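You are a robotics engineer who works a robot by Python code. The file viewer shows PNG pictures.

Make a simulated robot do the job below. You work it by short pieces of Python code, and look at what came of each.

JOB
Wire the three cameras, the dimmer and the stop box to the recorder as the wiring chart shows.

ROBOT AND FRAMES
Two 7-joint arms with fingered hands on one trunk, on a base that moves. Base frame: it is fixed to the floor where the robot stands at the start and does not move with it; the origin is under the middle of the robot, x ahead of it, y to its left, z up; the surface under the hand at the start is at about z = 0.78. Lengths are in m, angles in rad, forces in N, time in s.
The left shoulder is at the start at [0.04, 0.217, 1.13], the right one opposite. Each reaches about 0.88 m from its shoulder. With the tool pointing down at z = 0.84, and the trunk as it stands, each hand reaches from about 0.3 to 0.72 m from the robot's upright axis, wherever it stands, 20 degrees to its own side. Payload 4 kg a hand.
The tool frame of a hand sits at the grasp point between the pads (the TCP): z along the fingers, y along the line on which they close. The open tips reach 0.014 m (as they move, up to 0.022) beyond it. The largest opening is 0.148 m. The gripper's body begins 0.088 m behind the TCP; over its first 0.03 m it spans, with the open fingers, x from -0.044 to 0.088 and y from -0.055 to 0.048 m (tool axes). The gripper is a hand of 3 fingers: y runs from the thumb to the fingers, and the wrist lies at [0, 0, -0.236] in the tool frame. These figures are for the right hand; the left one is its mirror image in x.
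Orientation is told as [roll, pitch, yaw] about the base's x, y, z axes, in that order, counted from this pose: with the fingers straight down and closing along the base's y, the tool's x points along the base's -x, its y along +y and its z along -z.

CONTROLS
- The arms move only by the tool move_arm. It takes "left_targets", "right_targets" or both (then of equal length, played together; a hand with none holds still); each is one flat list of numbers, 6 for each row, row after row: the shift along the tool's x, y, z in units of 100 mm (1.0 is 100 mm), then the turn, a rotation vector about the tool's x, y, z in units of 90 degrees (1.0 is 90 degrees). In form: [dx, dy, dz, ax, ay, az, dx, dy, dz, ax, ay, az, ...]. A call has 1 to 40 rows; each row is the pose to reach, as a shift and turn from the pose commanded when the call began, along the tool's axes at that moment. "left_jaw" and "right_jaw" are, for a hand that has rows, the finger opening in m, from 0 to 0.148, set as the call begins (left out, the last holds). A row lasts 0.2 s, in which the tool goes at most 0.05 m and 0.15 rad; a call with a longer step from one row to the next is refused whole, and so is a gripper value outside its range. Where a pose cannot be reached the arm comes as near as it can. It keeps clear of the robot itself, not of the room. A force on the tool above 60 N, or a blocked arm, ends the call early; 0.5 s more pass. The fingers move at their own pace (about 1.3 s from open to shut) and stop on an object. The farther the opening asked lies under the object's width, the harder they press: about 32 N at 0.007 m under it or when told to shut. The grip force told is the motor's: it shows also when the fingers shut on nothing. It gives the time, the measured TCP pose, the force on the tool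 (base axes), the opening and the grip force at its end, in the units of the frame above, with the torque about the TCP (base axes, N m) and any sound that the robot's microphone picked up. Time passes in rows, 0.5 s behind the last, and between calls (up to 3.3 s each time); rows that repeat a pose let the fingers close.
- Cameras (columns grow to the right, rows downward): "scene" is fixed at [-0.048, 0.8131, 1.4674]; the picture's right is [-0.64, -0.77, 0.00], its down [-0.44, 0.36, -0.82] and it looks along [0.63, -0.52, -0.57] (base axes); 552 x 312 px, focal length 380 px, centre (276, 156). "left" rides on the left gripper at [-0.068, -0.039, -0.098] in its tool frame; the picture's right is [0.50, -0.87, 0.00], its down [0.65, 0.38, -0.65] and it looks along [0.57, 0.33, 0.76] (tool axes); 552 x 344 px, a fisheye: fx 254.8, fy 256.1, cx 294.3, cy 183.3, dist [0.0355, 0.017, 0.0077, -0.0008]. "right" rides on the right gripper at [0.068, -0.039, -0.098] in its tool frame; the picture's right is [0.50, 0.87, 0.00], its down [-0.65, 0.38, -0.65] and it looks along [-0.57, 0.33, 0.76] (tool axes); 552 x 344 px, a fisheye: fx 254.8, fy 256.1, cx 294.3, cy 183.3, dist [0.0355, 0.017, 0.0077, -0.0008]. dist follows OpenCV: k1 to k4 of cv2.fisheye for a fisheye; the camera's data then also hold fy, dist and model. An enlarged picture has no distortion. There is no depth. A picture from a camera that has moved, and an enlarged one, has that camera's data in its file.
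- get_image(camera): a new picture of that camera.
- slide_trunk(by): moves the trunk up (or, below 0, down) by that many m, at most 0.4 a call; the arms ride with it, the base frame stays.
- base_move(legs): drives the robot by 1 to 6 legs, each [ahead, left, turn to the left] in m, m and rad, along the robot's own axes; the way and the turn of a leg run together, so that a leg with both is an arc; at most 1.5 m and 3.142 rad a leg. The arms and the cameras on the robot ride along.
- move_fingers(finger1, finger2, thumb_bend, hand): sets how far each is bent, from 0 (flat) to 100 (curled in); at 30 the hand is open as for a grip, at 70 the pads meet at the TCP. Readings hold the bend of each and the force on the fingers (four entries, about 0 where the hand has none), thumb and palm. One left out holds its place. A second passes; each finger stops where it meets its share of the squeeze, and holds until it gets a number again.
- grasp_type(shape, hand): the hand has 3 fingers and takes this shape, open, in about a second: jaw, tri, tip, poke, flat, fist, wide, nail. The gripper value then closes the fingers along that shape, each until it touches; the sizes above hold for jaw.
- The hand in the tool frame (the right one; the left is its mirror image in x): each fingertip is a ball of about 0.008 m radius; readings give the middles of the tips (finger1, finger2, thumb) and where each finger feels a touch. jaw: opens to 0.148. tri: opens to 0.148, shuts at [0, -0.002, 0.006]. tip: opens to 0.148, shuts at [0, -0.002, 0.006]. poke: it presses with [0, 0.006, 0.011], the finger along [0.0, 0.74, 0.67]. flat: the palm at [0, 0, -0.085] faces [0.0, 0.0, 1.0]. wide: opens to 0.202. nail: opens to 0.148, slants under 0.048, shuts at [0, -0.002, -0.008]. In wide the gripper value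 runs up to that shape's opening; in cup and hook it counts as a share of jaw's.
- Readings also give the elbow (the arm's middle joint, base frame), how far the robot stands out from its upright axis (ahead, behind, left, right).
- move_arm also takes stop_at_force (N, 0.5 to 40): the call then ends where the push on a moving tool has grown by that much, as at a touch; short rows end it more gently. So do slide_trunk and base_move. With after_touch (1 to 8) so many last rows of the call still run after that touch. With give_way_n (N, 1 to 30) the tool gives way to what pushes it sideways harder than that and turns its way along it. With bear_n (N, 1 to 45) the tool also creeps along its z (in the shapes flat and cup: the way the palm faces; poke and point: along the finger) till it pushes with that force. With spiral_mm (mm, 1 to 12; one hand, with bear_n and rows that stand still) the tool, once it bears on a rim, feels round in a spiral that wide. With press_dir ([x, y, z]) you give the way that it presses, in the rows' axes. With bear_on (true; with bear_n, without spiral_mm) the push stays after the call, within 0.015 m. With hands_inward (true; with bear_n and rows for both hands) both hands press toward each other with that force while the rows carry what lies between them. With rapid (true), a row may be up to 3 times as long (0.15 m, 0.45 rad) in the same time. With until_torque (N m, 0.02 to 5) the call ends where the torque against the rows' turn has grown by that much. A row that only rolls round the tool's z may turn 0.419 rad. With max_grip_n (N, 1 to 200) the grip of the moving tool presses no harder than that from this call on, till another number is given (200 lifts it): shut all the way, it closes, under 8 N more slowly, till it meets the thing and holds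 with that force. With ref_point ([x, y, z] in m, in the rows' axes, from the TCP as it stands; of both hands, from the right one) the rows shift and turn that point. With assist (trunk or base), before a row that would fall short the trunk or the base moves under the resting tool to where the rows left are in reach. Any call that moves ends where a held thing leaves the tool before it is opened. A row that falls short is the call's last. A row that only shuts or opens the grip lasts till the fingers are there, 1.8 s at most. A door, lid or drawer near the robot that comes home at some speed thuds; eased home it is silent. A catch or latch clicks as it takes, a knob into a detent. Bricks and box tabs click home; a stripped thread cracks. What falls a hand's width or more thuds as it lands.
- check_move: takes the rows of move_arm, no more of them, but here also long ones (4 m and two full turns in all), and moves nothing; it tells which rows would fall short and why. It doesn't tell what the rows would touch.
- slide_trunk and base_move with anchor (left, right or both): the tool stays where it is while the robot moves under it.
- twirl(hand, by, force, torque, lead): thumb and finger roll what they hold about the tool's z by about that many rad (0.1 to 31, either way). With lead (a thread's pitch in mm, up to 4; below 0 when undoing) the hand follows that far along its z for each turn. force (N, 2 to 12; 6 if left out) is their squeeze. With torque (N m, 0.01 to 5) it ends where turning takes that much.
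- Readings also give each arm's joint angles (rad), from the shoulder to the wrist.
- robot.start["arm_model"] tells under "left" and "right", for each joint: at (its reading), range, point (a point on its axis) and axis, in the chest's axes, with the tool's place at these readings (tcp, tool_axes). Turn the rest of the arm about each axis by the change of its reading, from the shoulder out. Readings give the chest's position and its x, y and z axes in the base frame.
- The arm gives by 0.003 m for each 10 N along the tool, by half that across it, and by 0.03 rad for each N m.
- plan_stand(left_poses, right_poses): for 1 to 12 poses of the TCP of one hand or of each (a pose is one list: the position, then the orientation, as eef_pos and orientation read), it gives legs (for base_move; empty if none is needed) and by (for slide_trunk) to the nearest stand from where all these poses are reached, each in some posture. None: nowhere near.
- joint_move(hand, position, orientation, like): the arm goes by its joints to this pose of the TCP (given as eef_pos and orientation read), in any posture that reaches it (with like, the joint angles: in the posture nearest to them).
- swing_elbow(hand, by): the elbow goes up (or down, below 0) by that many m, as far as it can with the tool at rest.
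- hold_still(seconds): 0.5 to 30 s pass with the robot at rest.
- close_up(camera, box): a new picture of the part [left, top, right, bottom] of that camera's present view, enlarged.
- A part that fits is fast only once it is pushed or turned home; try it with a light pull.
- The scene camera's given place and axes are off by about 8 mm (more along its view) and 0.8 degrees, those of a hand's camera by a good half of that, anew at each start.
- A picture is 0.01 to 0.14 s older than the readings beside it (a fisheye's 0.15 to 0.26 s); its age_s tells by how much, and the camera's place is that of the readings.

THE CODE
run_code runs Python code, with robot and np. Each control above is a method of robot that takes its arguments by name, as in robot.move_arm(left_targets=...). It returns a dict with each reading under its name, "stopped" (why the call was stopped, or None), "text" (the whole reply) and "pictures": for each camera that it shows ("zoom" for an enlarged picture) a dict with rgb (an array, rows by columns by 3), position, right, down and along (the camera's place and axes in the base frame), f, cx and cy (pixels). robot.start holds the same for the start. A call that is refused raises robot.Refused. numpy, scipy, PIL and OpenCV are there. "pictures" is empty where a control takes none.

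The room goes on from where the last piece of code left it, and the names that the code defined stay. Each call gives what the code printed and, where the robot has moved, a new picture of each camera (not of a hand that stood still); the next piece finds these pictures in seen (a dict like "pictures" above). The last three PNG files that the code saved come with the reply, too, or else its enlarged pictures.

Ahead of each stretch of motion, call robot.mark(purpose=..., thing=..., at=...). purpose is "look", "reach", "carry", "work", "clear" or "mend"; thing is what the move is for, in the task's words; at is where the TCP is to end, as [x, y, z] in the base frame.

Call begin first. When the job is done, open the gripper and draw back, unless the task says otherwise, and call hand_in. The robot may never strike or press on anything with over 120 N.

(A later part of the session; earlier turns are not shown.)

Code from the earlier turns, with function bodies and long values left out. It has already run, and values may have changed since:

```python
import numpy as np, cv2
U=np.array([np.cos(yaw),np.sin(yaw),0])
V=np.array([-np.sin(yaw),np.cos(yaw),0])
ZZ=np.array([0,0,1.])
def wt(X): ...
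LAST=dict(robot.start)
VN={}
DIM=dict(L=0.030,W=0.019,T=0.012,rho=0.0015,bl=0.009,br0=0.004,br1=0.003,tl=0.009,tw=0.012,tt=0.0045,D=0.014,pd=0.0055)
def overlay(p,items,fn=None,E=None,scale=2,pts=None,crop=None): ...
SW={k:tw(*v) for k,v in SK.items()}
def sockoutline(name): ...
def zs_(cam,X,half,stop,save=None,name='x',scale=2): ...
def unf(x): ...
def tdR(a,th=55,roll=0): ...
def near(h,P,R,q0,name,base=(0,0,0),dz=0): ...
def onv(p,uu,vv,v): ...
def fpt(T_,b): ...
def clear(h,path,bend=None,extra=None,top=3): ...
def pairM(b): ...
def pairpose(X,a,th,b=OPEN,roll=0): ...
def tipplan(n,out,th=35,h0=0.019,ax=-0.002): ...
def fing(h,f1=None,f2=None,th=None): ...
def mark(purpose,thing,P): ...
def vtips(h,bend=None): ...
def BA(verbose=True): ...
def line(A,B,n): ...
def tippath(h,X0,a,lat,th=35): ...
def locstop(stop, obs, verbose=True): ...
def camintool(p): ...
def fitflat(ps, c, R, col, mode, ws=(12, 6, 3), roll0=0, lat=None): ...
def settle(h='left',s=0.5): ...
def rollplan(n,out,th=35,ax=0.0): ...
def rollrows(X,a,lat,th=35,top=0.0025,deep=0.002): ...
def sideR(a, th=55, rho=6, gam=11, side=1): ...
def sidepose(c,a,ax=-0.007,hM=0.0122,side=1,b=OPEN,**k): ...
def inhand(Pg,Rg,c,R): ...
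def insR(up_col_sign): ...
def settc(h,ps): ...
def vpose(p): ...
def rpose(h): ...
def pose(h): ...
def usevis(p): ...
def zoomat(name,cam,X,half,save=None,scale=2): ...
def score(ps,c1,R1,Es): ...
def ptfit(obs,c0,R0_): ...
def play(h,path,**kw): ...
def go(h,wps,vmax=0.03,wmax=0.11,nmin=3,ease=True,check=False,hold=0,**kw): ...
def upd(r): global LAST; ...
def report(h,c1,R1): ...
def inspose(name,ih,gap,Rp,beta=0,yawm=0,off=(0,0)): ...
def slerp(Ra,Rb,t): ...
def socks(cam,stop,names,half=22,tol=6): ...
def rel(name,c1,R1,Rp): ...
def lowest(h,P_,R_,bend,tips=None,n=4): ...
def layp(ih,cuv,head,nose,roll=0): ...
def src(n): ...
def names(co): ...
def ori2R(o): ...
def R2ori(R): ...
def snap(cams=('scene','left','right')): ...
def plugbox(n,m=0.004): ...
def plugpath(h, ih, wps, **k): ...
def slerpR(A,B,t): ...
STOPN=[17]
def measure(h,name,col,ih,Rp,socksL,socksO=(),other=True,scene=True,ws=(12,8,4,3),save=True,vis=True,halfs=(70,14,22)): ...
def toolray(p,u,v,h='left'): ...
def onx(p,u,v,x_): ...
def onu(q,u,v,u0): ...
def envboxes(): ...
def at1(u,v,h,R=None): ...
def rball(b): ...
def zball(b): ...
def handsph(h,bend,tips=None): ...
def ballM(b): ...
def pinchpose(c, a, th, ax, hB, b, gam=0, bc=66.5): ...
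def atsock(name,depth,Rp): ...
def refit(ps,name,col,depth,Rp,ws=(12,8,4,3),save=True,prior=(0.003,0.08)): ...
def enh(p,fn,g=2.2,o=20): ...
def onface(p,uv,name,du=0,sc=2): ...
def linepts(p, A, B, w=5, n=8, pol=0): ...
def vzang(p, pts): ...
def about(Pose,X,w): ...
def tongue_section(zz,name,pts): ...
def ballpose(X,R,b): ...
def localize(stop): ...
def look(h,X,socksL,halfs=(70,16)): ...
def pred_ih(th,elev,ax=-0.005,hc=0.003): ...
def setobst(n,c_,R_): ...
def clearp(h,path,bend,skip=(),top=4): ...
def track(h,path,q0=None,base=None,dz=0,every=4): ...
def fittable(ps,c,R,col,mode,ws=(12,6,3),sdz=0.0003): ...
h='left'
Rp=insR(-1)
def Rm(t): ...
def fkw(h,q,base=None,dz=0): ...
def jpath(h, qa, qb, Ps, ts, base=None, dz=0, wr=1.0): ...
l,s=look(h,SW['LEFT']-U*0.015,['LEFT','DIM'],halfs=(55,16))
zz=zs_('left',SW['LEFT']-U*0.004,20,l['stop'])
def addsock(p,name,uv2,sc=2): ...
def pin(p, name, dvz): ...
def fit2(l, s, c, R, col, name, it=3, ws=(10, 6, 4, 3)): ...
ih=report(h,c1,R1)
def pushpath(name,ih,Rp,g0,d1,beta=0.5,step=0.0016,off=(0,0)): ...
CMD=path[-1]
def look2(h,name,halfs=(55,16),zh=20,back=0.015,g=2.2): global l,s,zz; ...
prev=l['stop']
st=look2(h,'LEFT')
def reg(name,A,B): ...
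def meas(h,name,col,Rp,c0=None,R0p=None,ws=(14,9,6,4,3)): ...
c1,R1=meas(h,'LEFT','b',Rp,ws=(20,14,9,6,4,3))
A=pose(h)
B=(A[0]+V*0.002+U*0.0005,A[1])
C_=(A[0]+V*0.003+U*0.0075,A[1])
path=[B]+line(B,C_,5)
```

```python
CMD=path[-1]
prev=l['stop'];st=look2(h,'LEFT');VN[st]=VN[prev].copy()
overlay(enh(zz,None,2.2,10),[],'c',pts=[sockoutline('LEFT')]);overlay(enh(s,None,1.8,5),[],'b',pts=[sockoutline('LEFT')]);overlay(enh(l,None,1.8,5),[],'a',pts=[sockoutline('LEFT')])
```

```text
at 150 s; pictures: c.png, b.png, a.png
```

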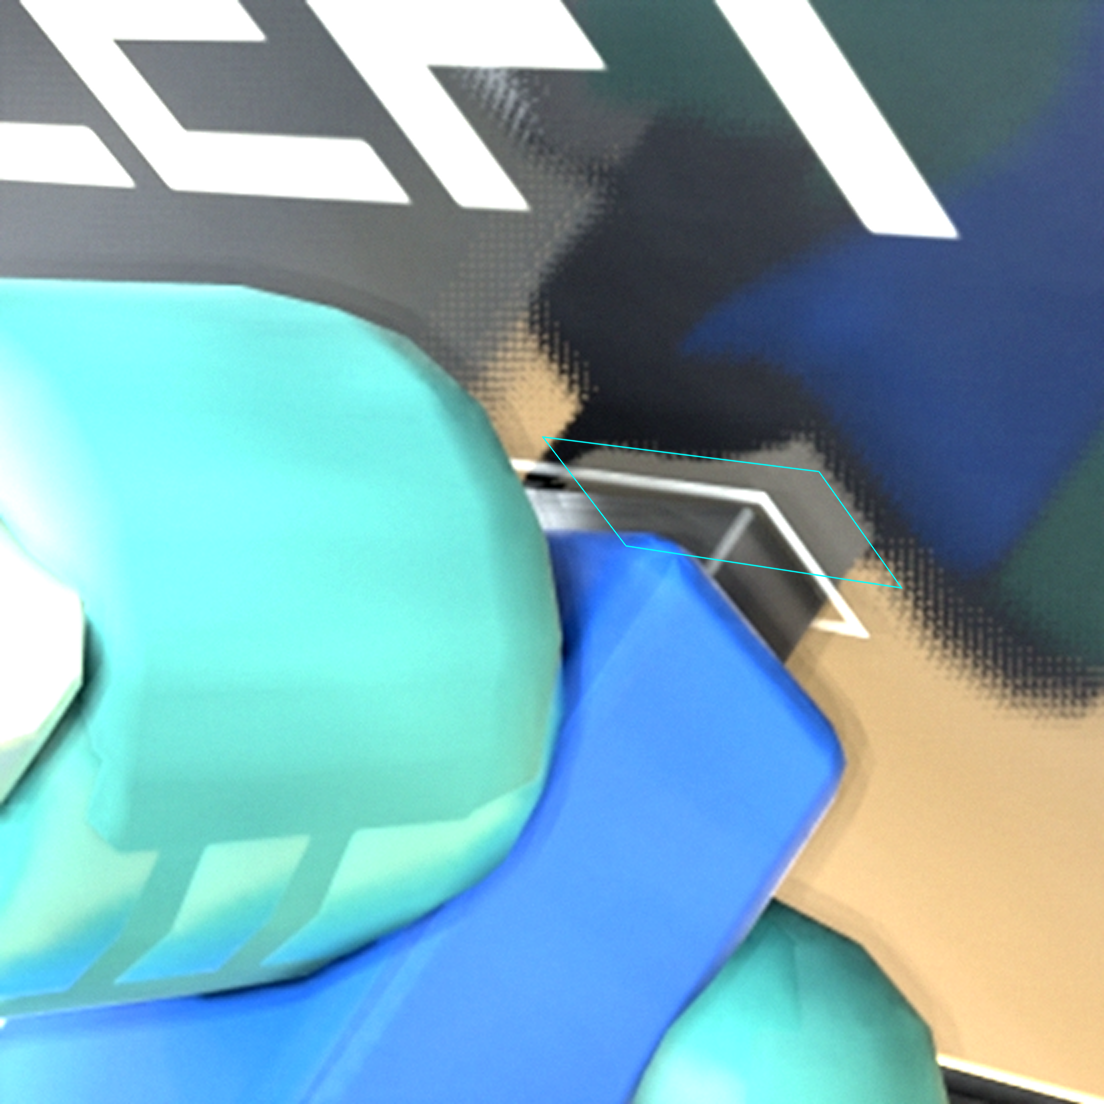

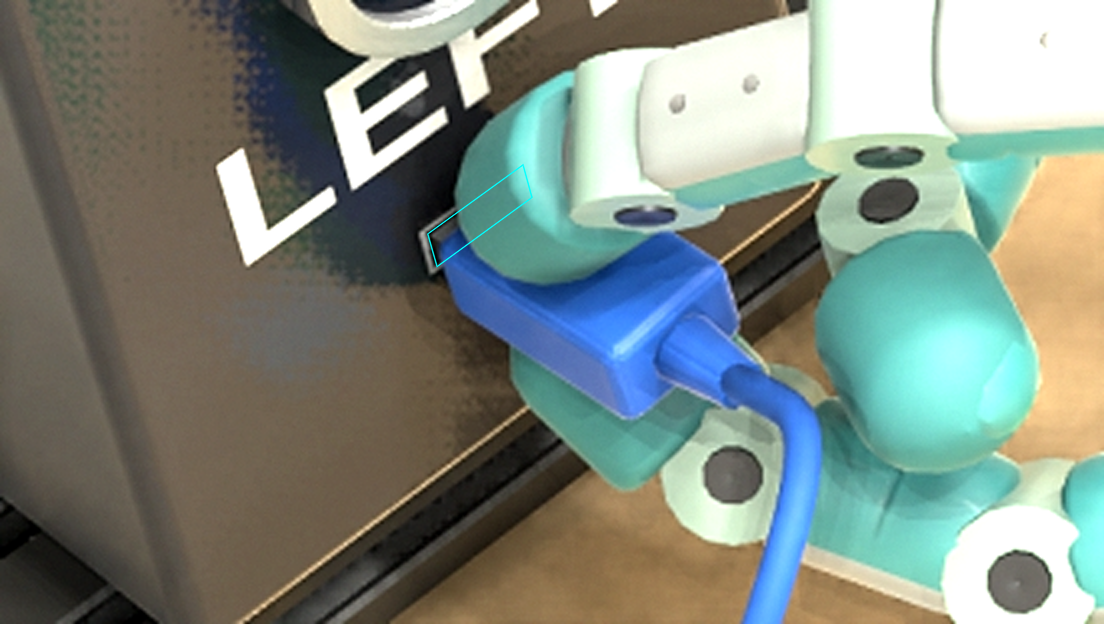

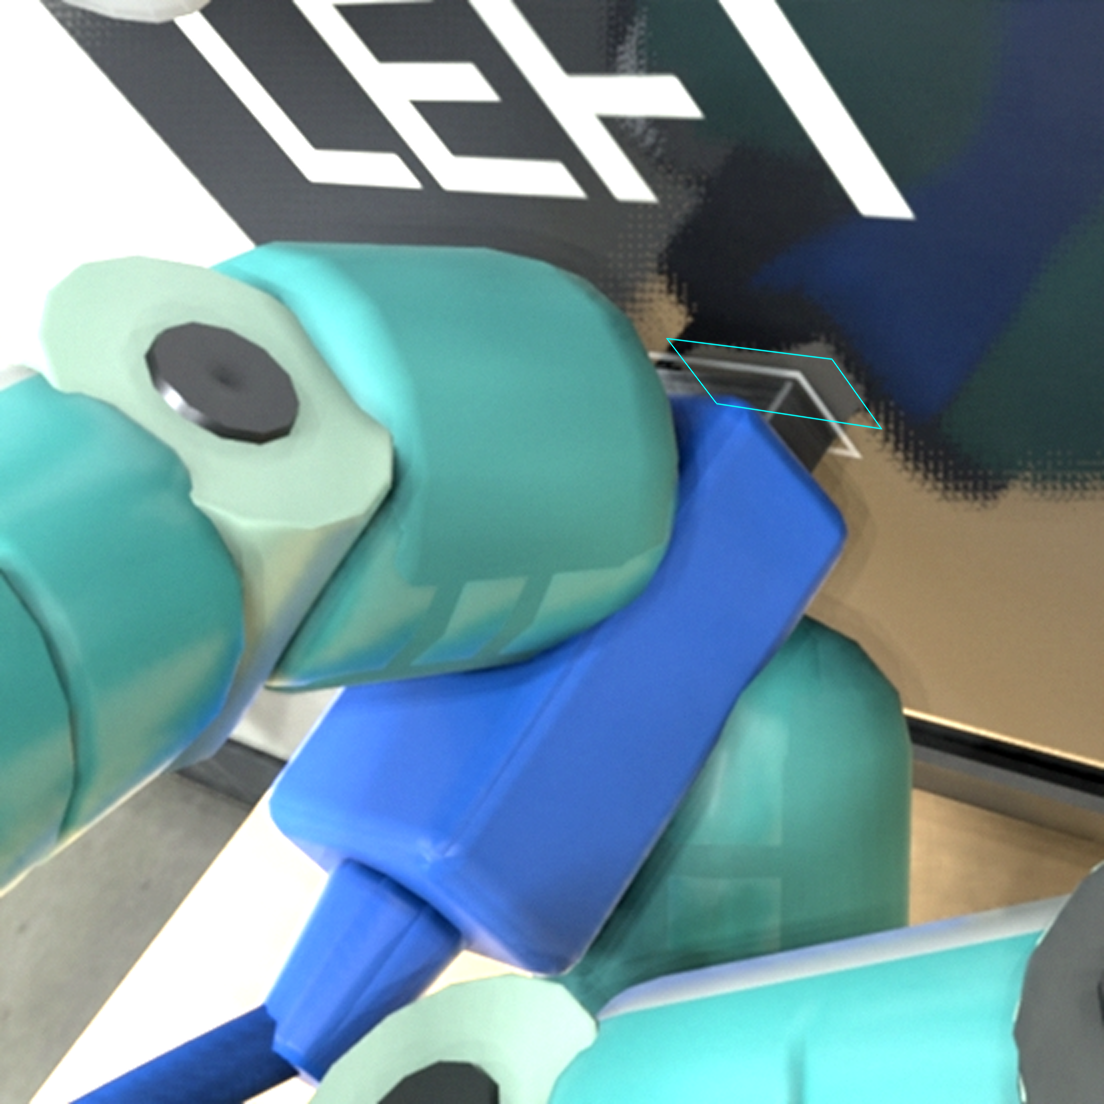

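```python
def regc(name,uv,corner):
    o_=onface(zz,uv,name)[1:]-np.array(corner)*[7.2,3.45];pin(zz,name,o_);print('  reg',o_,onface(zz,uv,name))
regc('LEFT',(870,637),(-1,-1));print(onface(zz,(767,491),'LEFT'))
c1,R1=meas(h,'LEFT','b',Rp,c1+U*0.001,R1,ws=(20,14,9,6,4,3))
```

```text
reg [ 4.06 -2.14] [ 0.   -7.1  -3.26]
[ 0.   -7.24  3.44]
   slide -1.40 mm, scene med 1.10 px
   slide 0.08 mm, scene med 1.17 px
  fit n [177, 81] med px 0.56 sd(mm,deg) [0.02 0.03 0.03 0.23 0.11 0.12]
tip - socket (u,v,z) mm [ 6.05  0.68 -0.46]  roll/pitch/yaw deg [-4.4 -0.1  3.3]
  vis [0.7039 0.4997 0.8319] read [0.7038 0.4976 0.8352]
  in hand mm [-1.3  6.   3.5] axis [-0.072 -0.652  0.755] thick [ 0.996 -0.093  0.015]
  touch in plug [array([ 7. , -2.8, -4.2]), array([3.7, 0.4, 7.6]), None]
at 150 s; pictures: a.png, b.png
```

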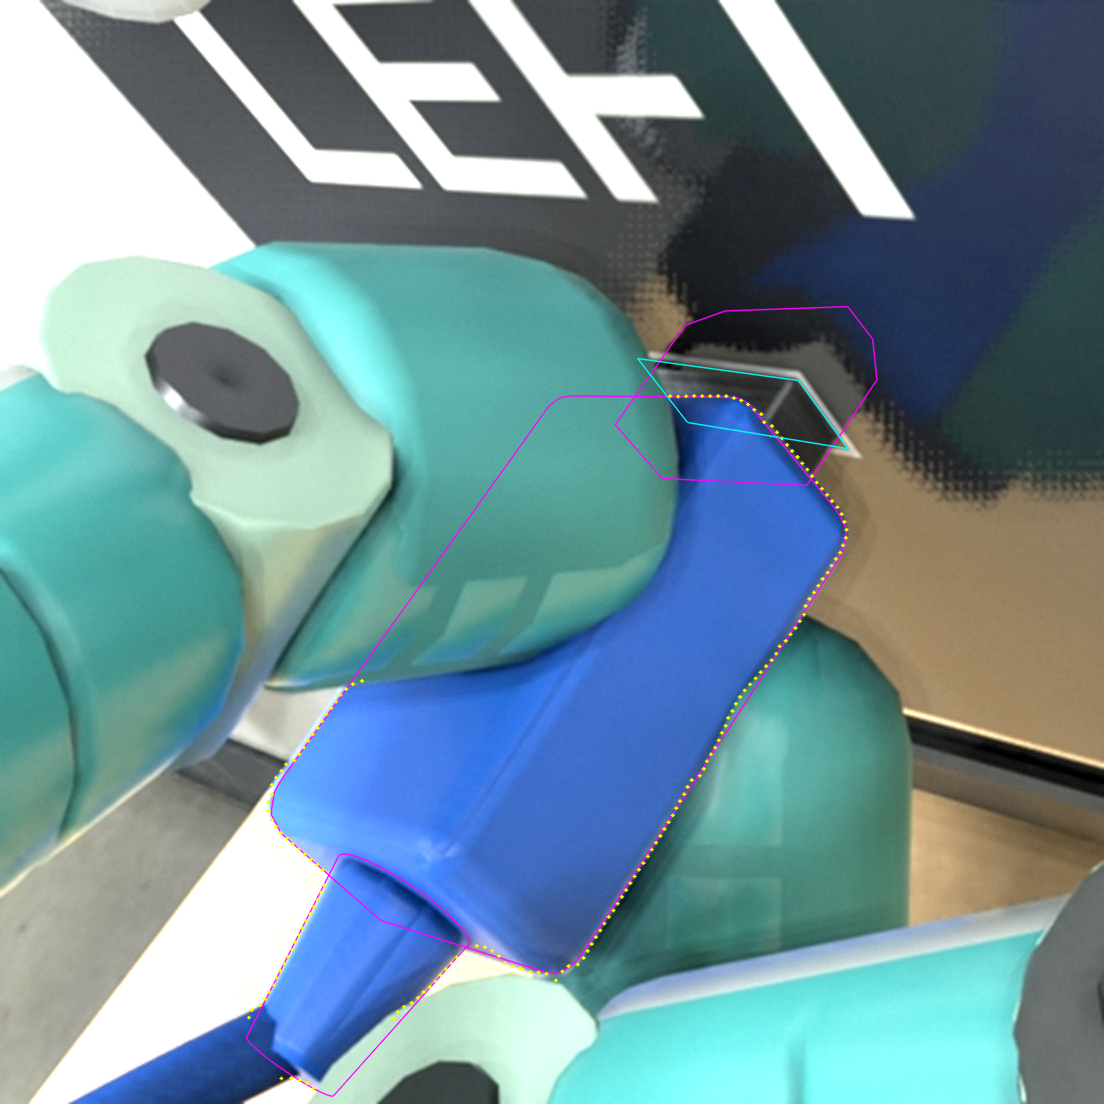

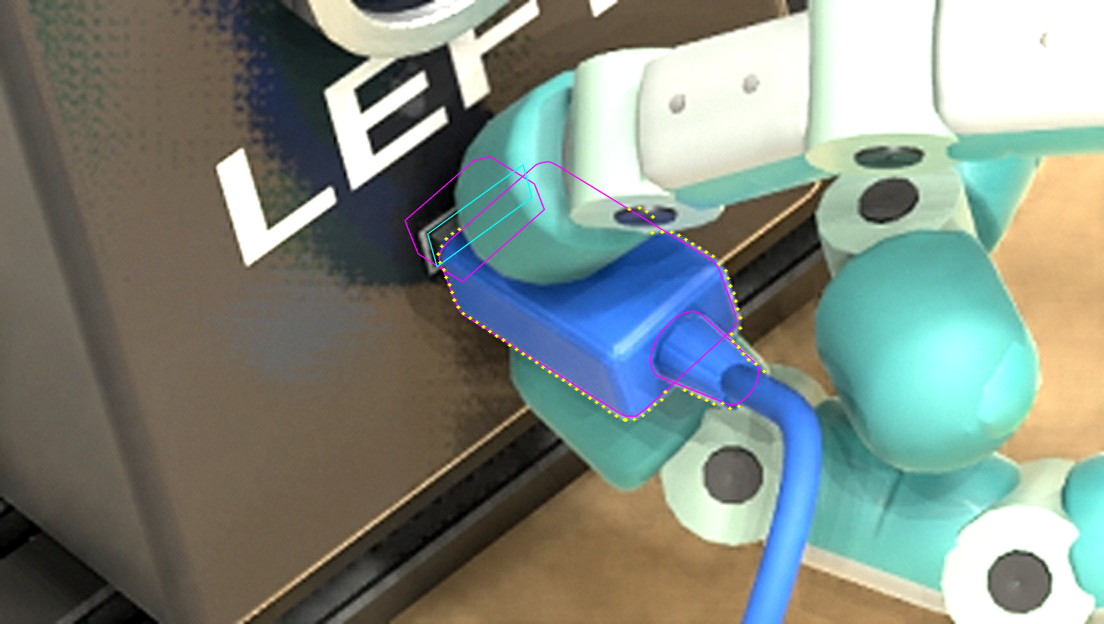

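```python
A=pose(h);Rh=A[1]
dep=0.0058
rear=c1-R1[:,0]*DIM['L']/2;print('rear',wt(rear-SW['LEFT']))
Xb=rear-U*0.0115+ZZ*0.0015
Bk=ballpose(Xb,Rh,68);print(wt(A[0]),wt(Bk[0]),'ball now',wt(A[0]+A[1]@ballM(69)-SW['LEFT']))
for b in (62,63,64): clearp(h,line(A,Bk,4),[b,b,100],top=2)
print([ (n_,wt(Bk[0]+Rh@c_-SW['LEFT']).round(4),r__) for n_,c_,r__ in handsph(h,[68,68,100]) if 'tip' in n_])
```

```text
rear [-0.0327 -0.0015 -0.0004]
[0.7039 0.5025 0.8327] [0.676  0.4972 0.835 ] ball now [-0.0156  0.0031 -0.0013]
   plugs mm: [('g2', 3.3, 'f2pip', 3), ('in6', 266.2, 'wrist', 0)]
   clearance mm: [('table', np.float64(4.4), 'f2pip', 0), ('LEFTlens', np.float64(13.1), 'f1tip', 0), ('LEFT', np.float64(17.6), 'f1tip', 0)]
   plugs mm: [('g2', 3.9, 'f2pip', 3), ('in6', 266.2, 'wrist', 0)]
   clearance mm: [('table', np.float64(5.1), 'f2pip', 0), ('LEFTlens', np.float64(13.9), 'f1dist', 0), ('LEFT', np.float64(17.0), 'f1tip', 0)]
   plugs mm: [('g2', 4.5, 'f2pip', 3), ('in6', 266.2, 'wrist', 0)]
   clearance mm: [('table', np.float64(5.8), 'f2pip', 0), ('LEFTlens', np.float64(14.2), 'f1dist', 0), ('LEFT', np.float64(16.4), 'f1tip', 0)]
[('f1tip', array([-0.0426,  0.0016,  0.0138]), 0.0075), ('f2tip', array([-0.0445,  0.001 , -0.0119]), 0.0075), ('thtip', array([-0.0888, -0.013 ,  0.0046]), 0.0075)]
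at 150 s; pictures: none, as the robot has not moved
```

```python
Xb=SW['LEFT']+U*(dep-0.0388-0.0115)+ZZ*0.0015+V*0.0003
Bk=ballpose(Xb,Rh,68)
mark('work','press the blue plug home in the LEFT camera socket',Bk[0]+U*0.008)
fing(h,63,63)
r=go(h,[Bk],vmax=0.012)
fing(h,68,68)
prev=l['stop'];st=look2(h,'LEFT',halfs=(75,20),back=0.03);VN[st]=VN[prev].copy()
overlay(enh(s,None,1.8,5),[],'b',pts=[sockoutline('LEFT')]);overlay(enh(l,None,1.8,5),[],'a',pts=[sockoutline('LEFT')])
```

```text
t 151.1 stopped None | uvz [0.7036 0.4979 0.8342] F(uvz) [ 0.8 -0.3  0.2] T [-0.01 -0.01  0.  ] w 0.0354 gf 0.0
   q [1.3, 0.983, -2.135, 1.382, 0.482, -1.744, -1.84] elb [0.362 0.434 1.056] bend [63.0, 63.0, 100.0] ff [0.0, 0.0, 0.0, 0.0, 0.0, 0.0] tips [[-0.019, 0.0095, 0.0064], [0.019, 0.0093, 0.0065], [0.0001, 0.0281, -0.0382]]
t 152.2 stopped None | uvz [0.6728 0.4955 0.8378] F(uvz) [-0.1  0.6 -0.1] T [-0.01  0.02  0.  ] w 0.0354 gf 0.0
   q [1.286, 1.047, -2.108, 1.524, 0.496, -1.864, -1.799] elb [0.347 0.454 1.056] bend [63.0, 63.0, 100.0] ff [0.1, 0.0, 0.0, 0.0, 0.0, 0.0] tips [[-0.0175, 0.01, 0.0058], [0.019, 0.0093, 0.0065], [0.0001, 0.0281, -0.0382]]
   > left joints allow a turn about the tool's z of: [1.396, -6.283]
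   err mm(uvz) [-2.5  1.1  0.9] deg [-0.06 -0.01  0.02] rows 3
t 153.6 stopped None | uvz [0.6725 0.4958 0.8381] F(uvz) [-1.5  0.2 -0.6] T [0.03 0.   0.01] w 0.0375 gf 0.3
   q [1.286, 1.047, -2.108, 1.524, 0.497, -1.866, -1.798] elb [0.347 0.454 1.056] bend [67.0, 69.0, 100.0] ff [0.1, 0.8, 0.0, 0.1, 0.0, 0.0] tips [[-0.0119, 0.0063, 0.0072], [0.0097, 0.0044, 0.0034], [0.0004, 0.0282, -0.0404]]
at 154 s; pictures: scene, left, b.png, a.png
```

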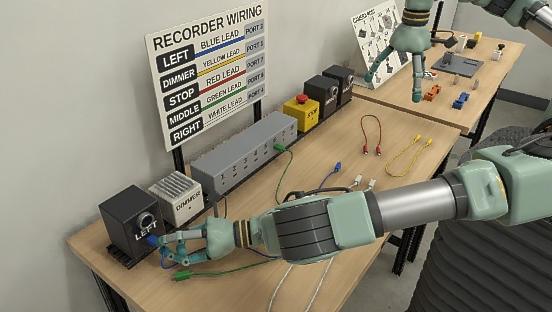

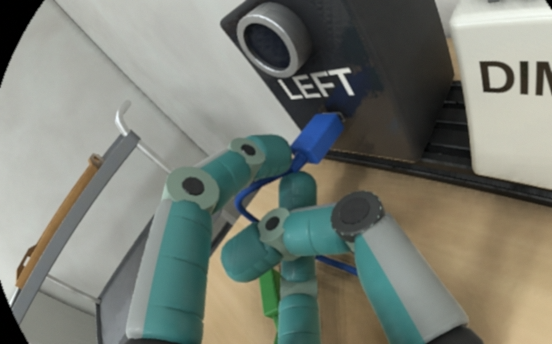

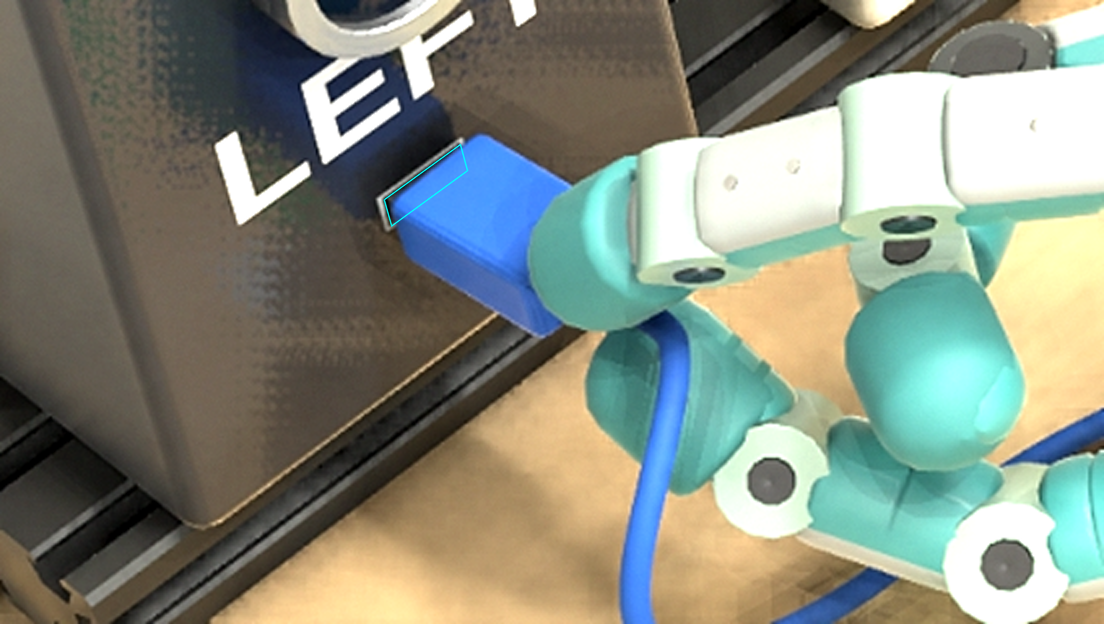

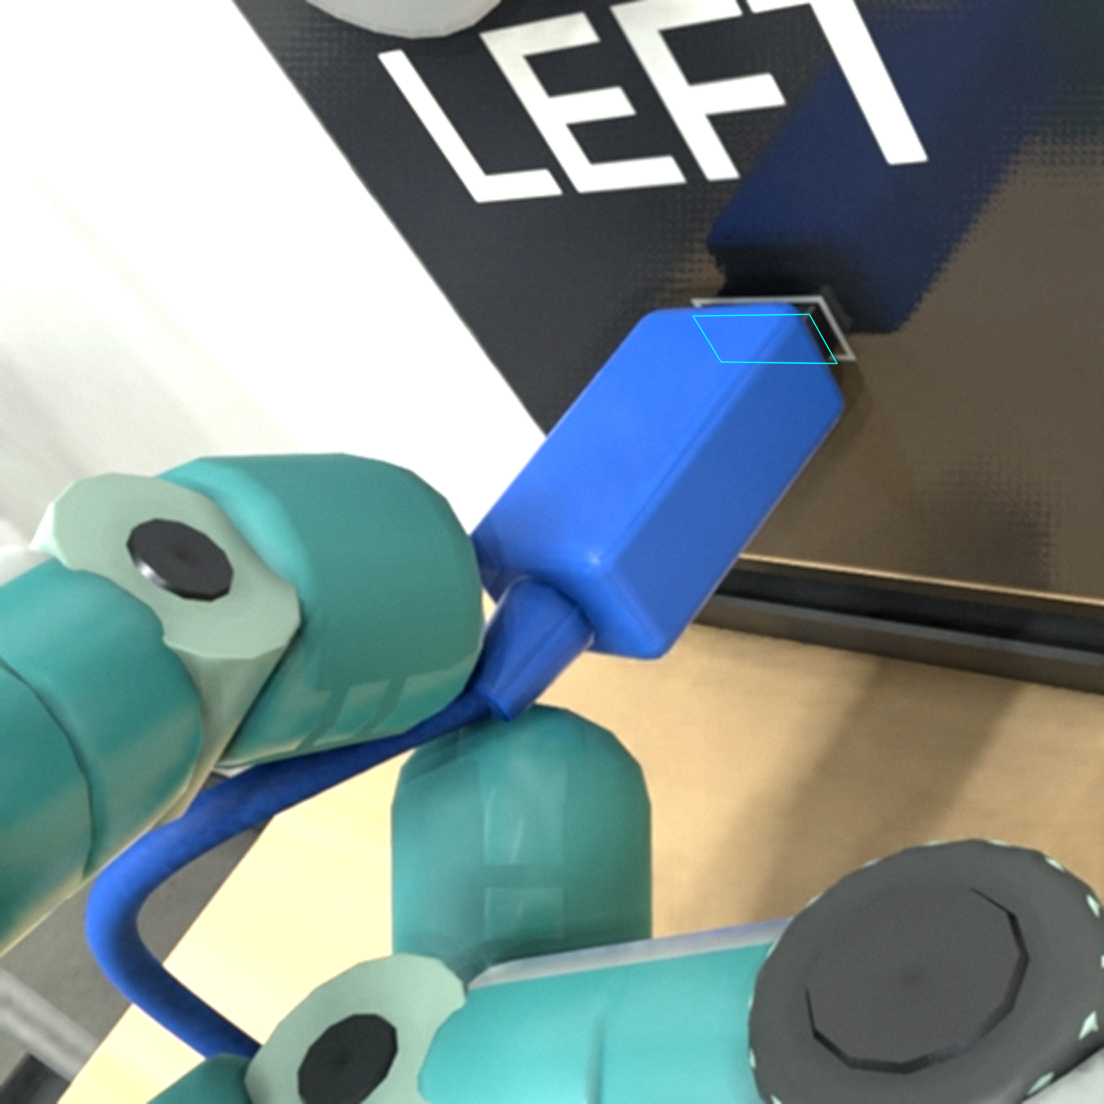

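```python
cs=np.array([onface(l,uv,'LEFT') for uv in((691,299),(857,359))]).mean(0);pin(l,'LEFT',cs[1:])
c1,R1=meas(h,'LEFT','b',Rp,c1,R1,ws=(12,8,6,4,3))
Pv=vpose(l);rear=c1-R1[:,0]*DIM['L']/2
print([ (wt(Pv[0]+Pv[1]@np.array(t)-rear)*1000).round(1) for t in LAST['left_fingertips'][:2]])
```

```text
slide -1.15 mm, scene med 0.78 px
   slide 0.21 mm, scene med 0.70 px
   slide 0.76 mm, scene med 0.77 px
  fit n [155, 56] med px 0.32 sd(mm,deg) [0.05 0.04 0.04 0.34 0.12 0.18]
tip - socket (u,v,z) mm [ 6.07  0.19 -0.09]  roll/pitch/yaw deg [0.5 3.2 2.3]
  vis [0.6741 0.4973 0.8355] read [0.6725 0.4958 0.8381]
  in hand mm [ -1.7 -13.2  26.6] axis [-0.02  -0.666  0.745] thick [0.999 0.006 0.032]
  touch in plug [None, array([-25.6,   1.1,   4.7]), None]
[array([-12. ,   1.3,  11.4]), array([-15. ,  -3.1, -10. ])]
at 154 s; pictures: a.png, b.png
```

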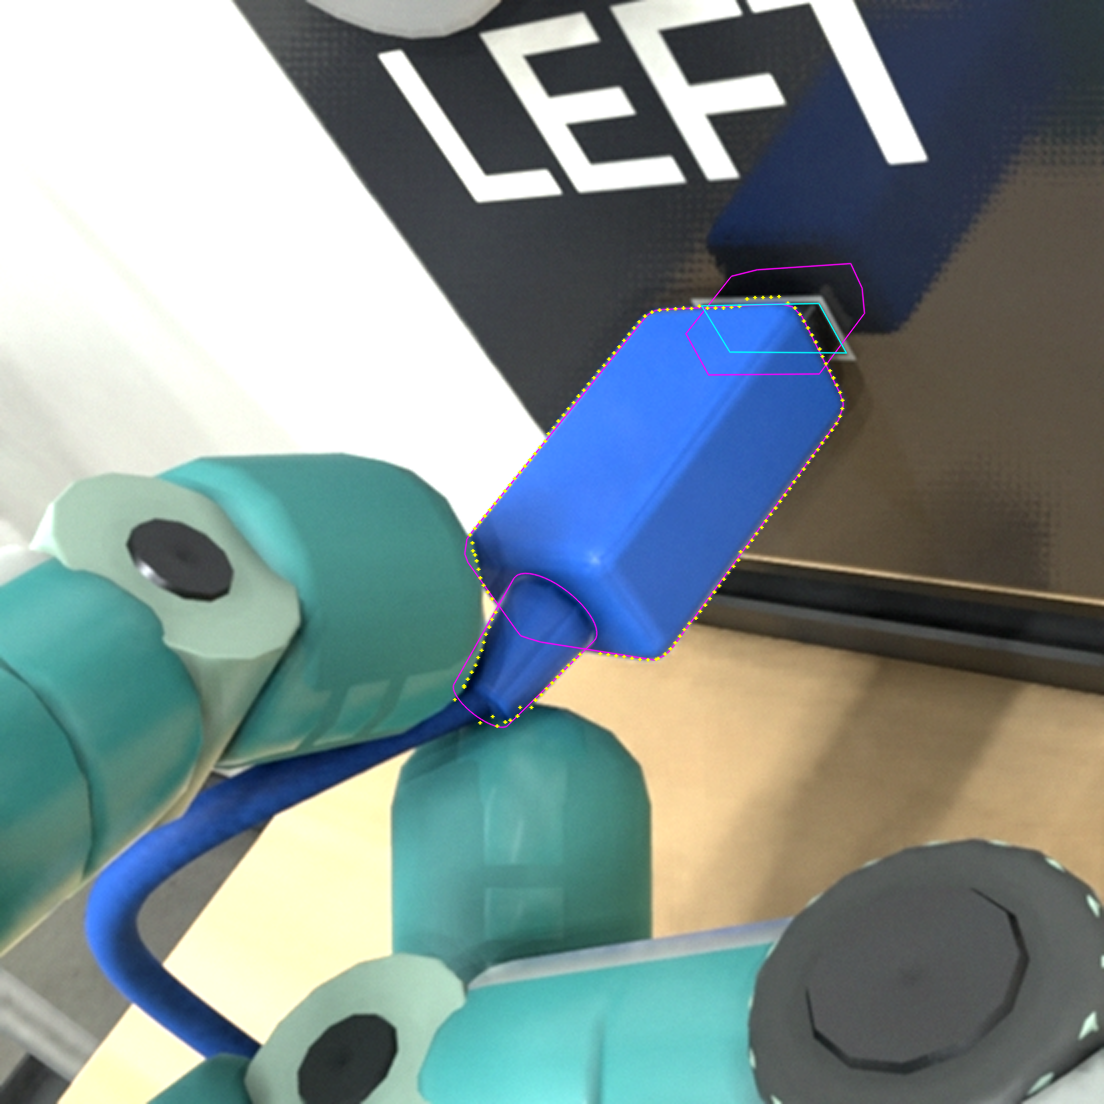

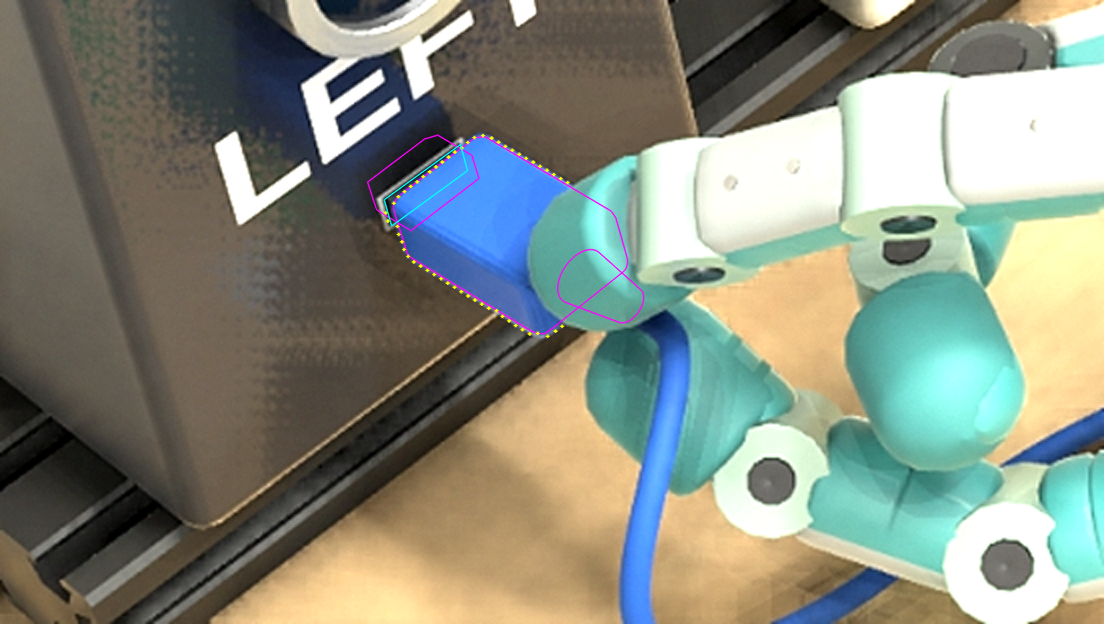

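```python
A=pose(h)
B=(A[0]+U*0.004+V*0.0015-ZZ*0.0012,A[1]);C_=(A[0]+U*0.026+V*0.004-ZZ*0.0015,A[1])
path=line(A,B,2)+line(B,C_,11)
mark('work','press the blue plug home in the LEFT camera socket',A[0]+U*0.014)
r=play(h,path,stop_at_force=16)
prev=l['stop'];st=look2(h,'LEFT',halfs=(65,18),back=0.018);VN[st]=VN[prev].copy()
overlay(enh(s,None,1.8,5),[],'b',pts=[sockoutline('LEFT')]);overlay(enh(l,None,1.8,5),[],'a',pts=[sockoutline('LEFT')])
```

```text
t 156.8 stopped None | uvz [0.6988 0.4991 0.8356] F(uvz) [-1.8  0.1  0.5] T [-0.01 -0.01  0.04] w 0.0381 gf 4.7
   q [1.292, 0.995, -2.117, 1.398, 0.475, -1.754, -1.841] elb [0.362 0.436 1.054] bend [66.0, 68.0, 100.0] ff [4.8, 5.7, 0.1, 0.0, 0.0, 0.1] tips [[-0.0133, 0.0044, 0.007], [0.0096, 0.0079, 0.0049], [0.0005, 0.0283, -0.0393]]
   > left joints allow a turn about the tool's z of: [1.396, -6.283]
   err mm(uvz) [ 0.3 -0.6 -1. ] deg [-0.11  0.12  0.01] rows 13
at 157 s; pictures: scene, left, b.png, a.png
```

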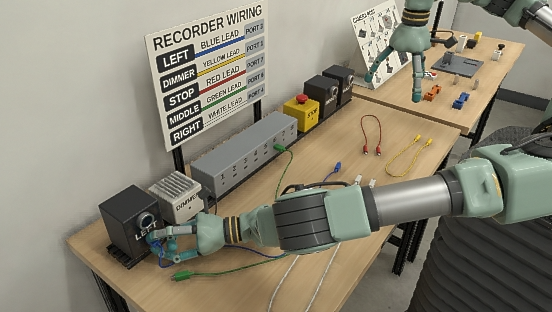

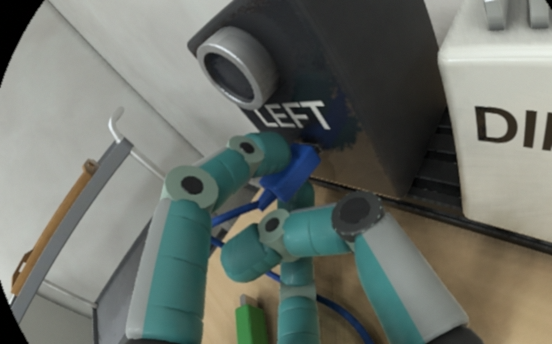

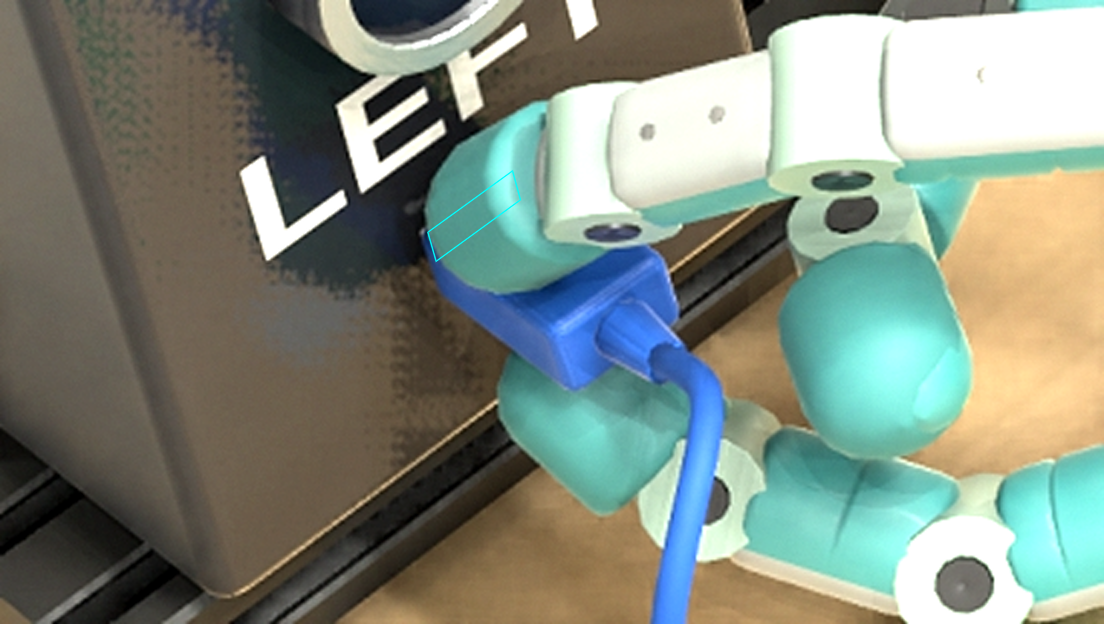

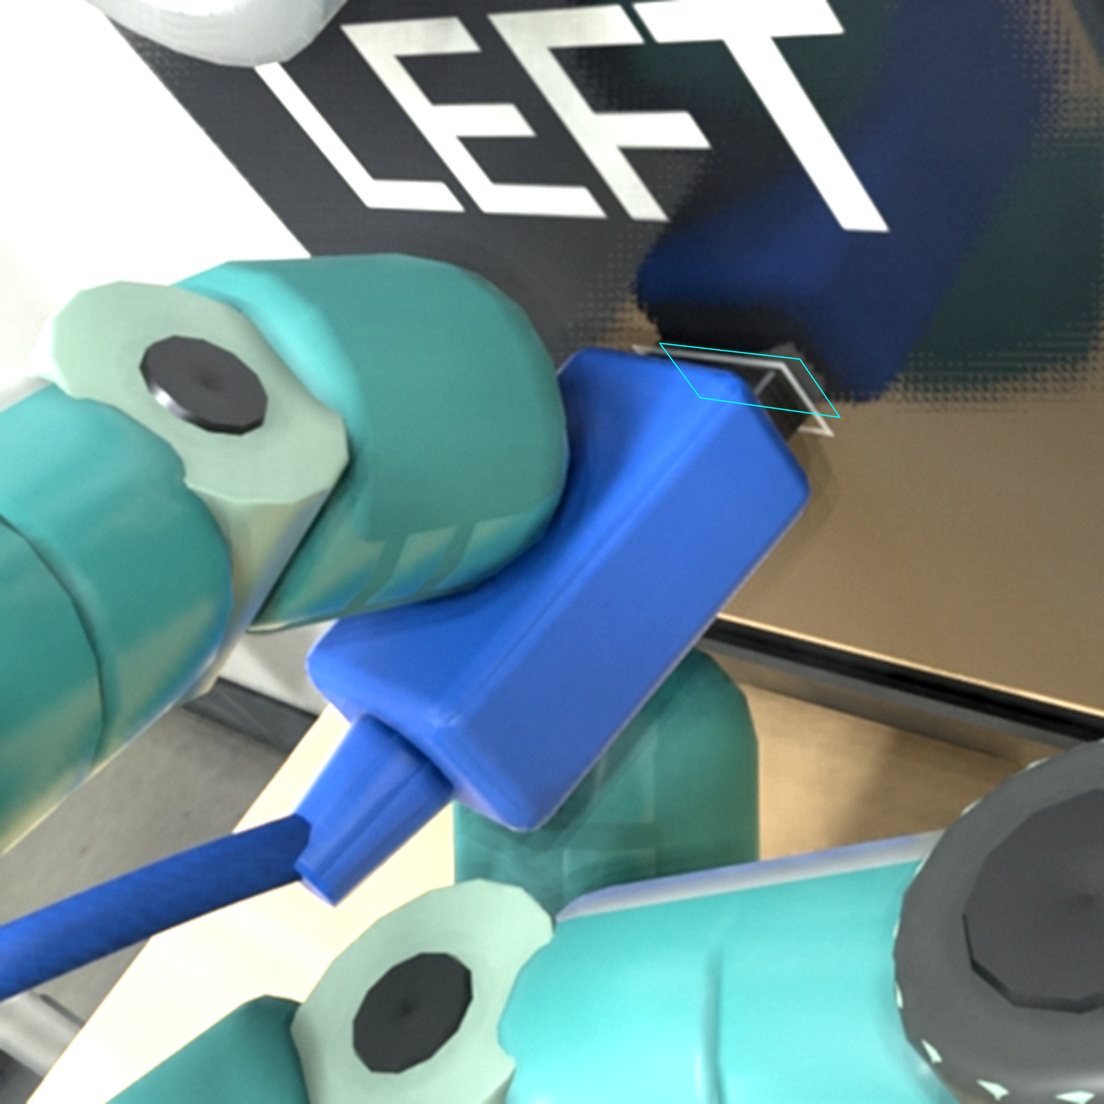

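```python
A=pose(h);Rh=A[1]
cs=np.array([onface(l,uv,'LEFT') for uv in((631,346),(834,436))]).mean(0);pin(l,'LEFT',cs[1:])
c1,R1=meas(h,'LEFT','b',Rp,c1,R1,ws=(12,8,6,4,3))
print('cmd',wt(A[0]))
```

```text
slide -1.02 mm, scene med 0.75 px
   slide 0.15 mm, scene med 0.59 px
  fit n [167, 60] med px 0.31 sd(mm,deg) [0.02 0.04 0.05 0.3  0.12 0.2 ]
tip - socket (u,v,z) mm [ 7.14  0.32 -0.33]  roll/pitch/yaw deg [ 1.1  3.5 -2. ]
  vis [0.7008 0.5011 0.8329] read [0.6988 0.4991 0.8356]
  in hand mm [-2.3  3.5  6.8] axis [-0.01  -0.719  0.695] thick [0.999 0.021 0.036]
  touch in plug [array([-0.8, -0.8, -4.4]), array([-4. , -1.2,  6.9]), None]
cmd [0.7017 0.5031 0.8339]
at 157 s; pictures: a.png, b.png
```

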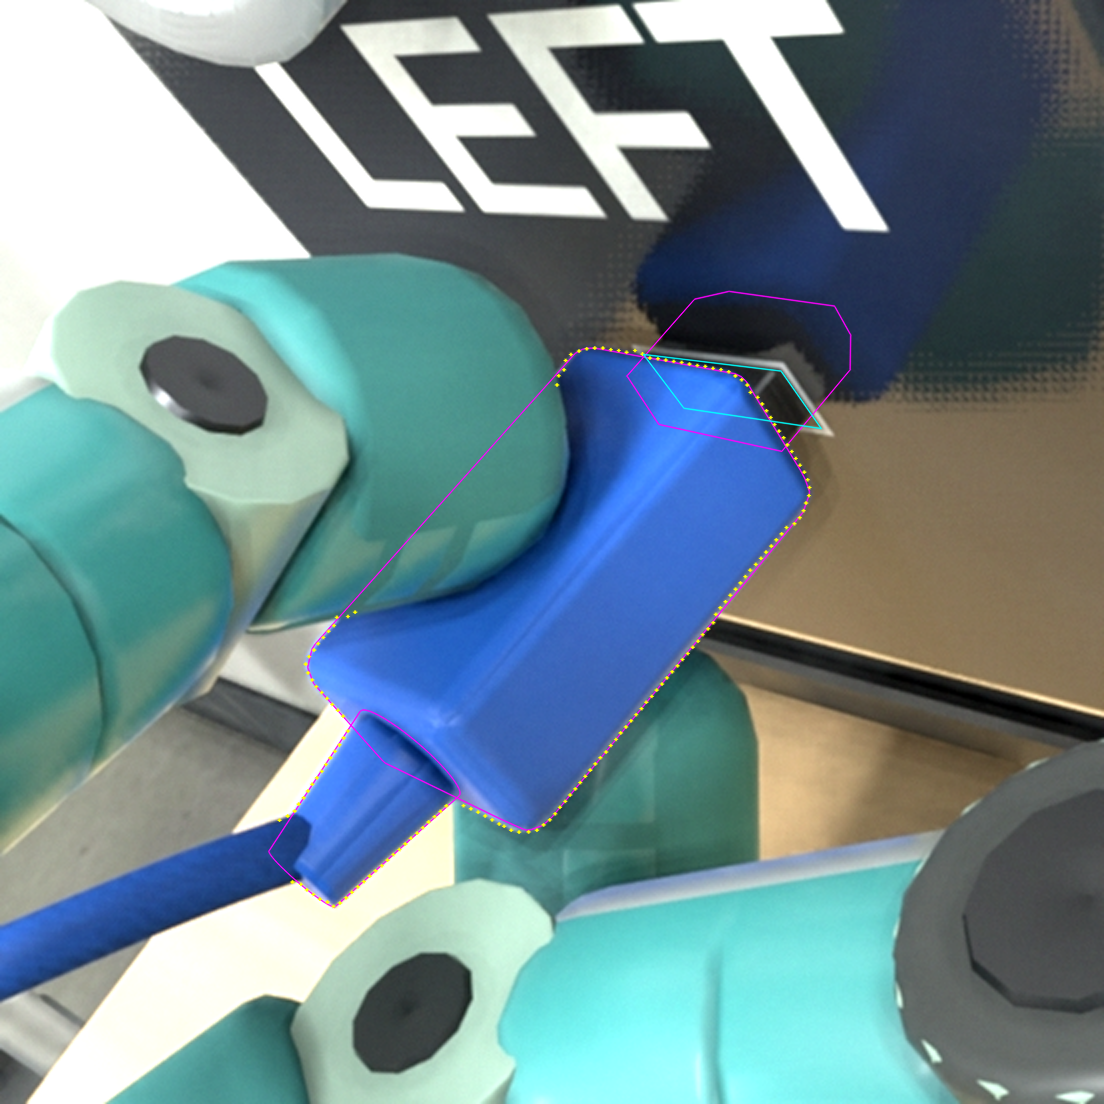

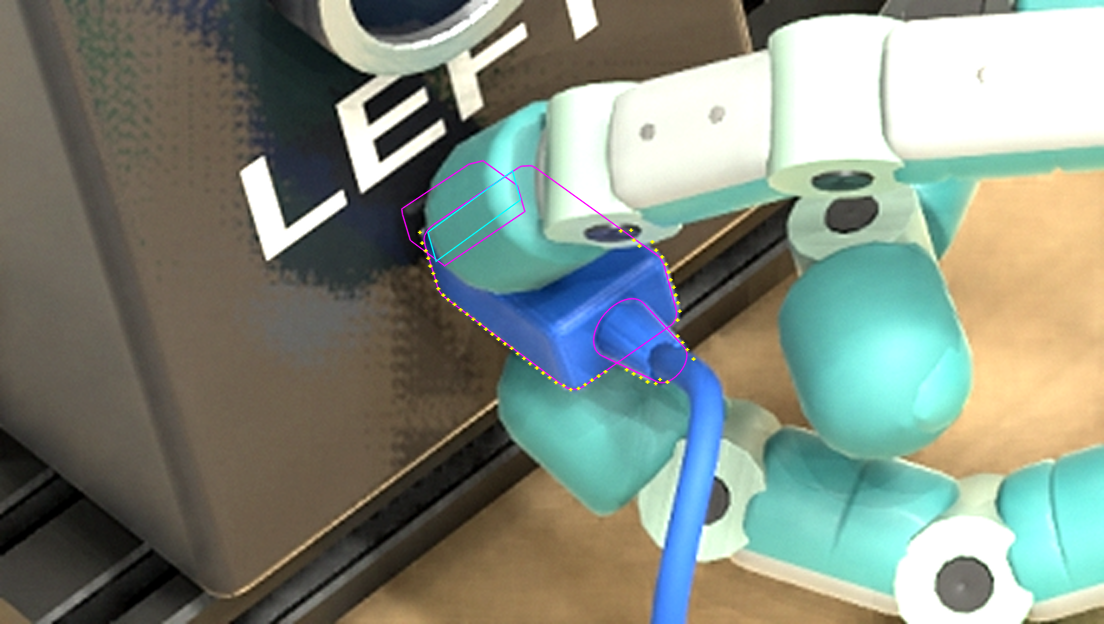

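```python
Xb=SW['LEFT']+U*(0.0071-0.0388-0.008+0.0015)+ZZ*(-0.0003)+V*0.0005
Bk=ballpose(Xb,Rh,70);print(wt(Bk[0]))
clearp(h,line(A,Bk,4),[64,64,100],top=2)
mark('work','press the blue plug home in the LEFT camera socket',Bk[0]+U*0.008)
fing(h,64,64)
r=go(h,[Bk],vmax=0.012)
fing(h,74,74)
prev=l['stop'];st=look2(h,'LEFT',halfs=(75,20),back=0.03);VN[st]=VN[prev].copy()
overlay(enh(s,None,1.8,5),[],'b',pts=[sockoutline('LEFT')]);overlay(enh(l,None,1.8,5),[],'a',pts=[sockoutline('LEFT')])
```

```text
[0.6807 0.5006 0.8337]
   plugs mm: [('g2', 6.3, 'f2pip', 3), ('in6', 267.5, 'wrist', 0)]
   clearance mm: [('table', np.float64(6.3), 'f2pip', 3), ('LEFTlens', np.float64(14.2), 'f1dist', 0), ('LEFT', np.float64(16.9), 'f1tip', 0)]
t 157.9 stopped None | uvz [0.6992 0.4993 0.8355] F(uvz) [-0.5  0.   0.1] T [0.   0.   0.01] w 0.0362 gf 0.2
   q [1.293, 0.995, -2.119, 1.396, 0.475, -1.752, -1.843] elb [0.358 0.437 1.055] bend [64.0, 64.0, 100.0] ff [0.0, 0.0, 0.1, 0.1, 0.1, 0.1] tips [[-0.0171, 0.0098, 0.0059], [0.0171, 0.0104, 0.0056], [0.0005, 0.0283, -0.0393]]
t 159.1 stopped None | uvz [0.679  0.4978 0.8368] F(uvz) [ 0.2 -0.8 -0.4] T [-0.01 -0.02  0.01] w 0.0358 gf 0.1
   q [1.276, 1.038, -2.101, 1.491, 0.482, -1.834, -1.81] elb [0.35  0.451 1.054] bend [64.0, 64.0, 100.0] ff [0.0, 0.1, 0.0, 0.1, 0.0, 0.1] tips [[-0.0171, 0.0098, 0.0059], [0.0171, 0.0104, 0.0056], [0.0001, 0.0297, -0.038]]
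   > left joints allow a turn about the tool's z of: [1.396, -6.283]
   err mm(uvz) [0.8 1.  1.5] deg [-0.17  0.01 -0.03] rows 3
t 160.1 stopped None | uvz [0.6766 0.4991 0.8365] F(uvz) [-4.9 -0.3  0.6] T [-0.01  0.02  0.03] w 0.0372 gf 8.4
   q [1.276, 1.038, -2.1, 1.492, 0.485, -1.838, -1.81] elb [0.349 0.451 1.057] bend [71.0, 70.0, 100.0] ff [7.8, 9.4, 0.1, 0.1, 0.0, 0.0] tips [[-0.0082, 0.0015, 0.0036], [0.0089, 0.0009, 0.0036], [-0.0003, 0.0282, -0.0403]]
at 160 s; pictures: scene, left, b.png, a.png
```

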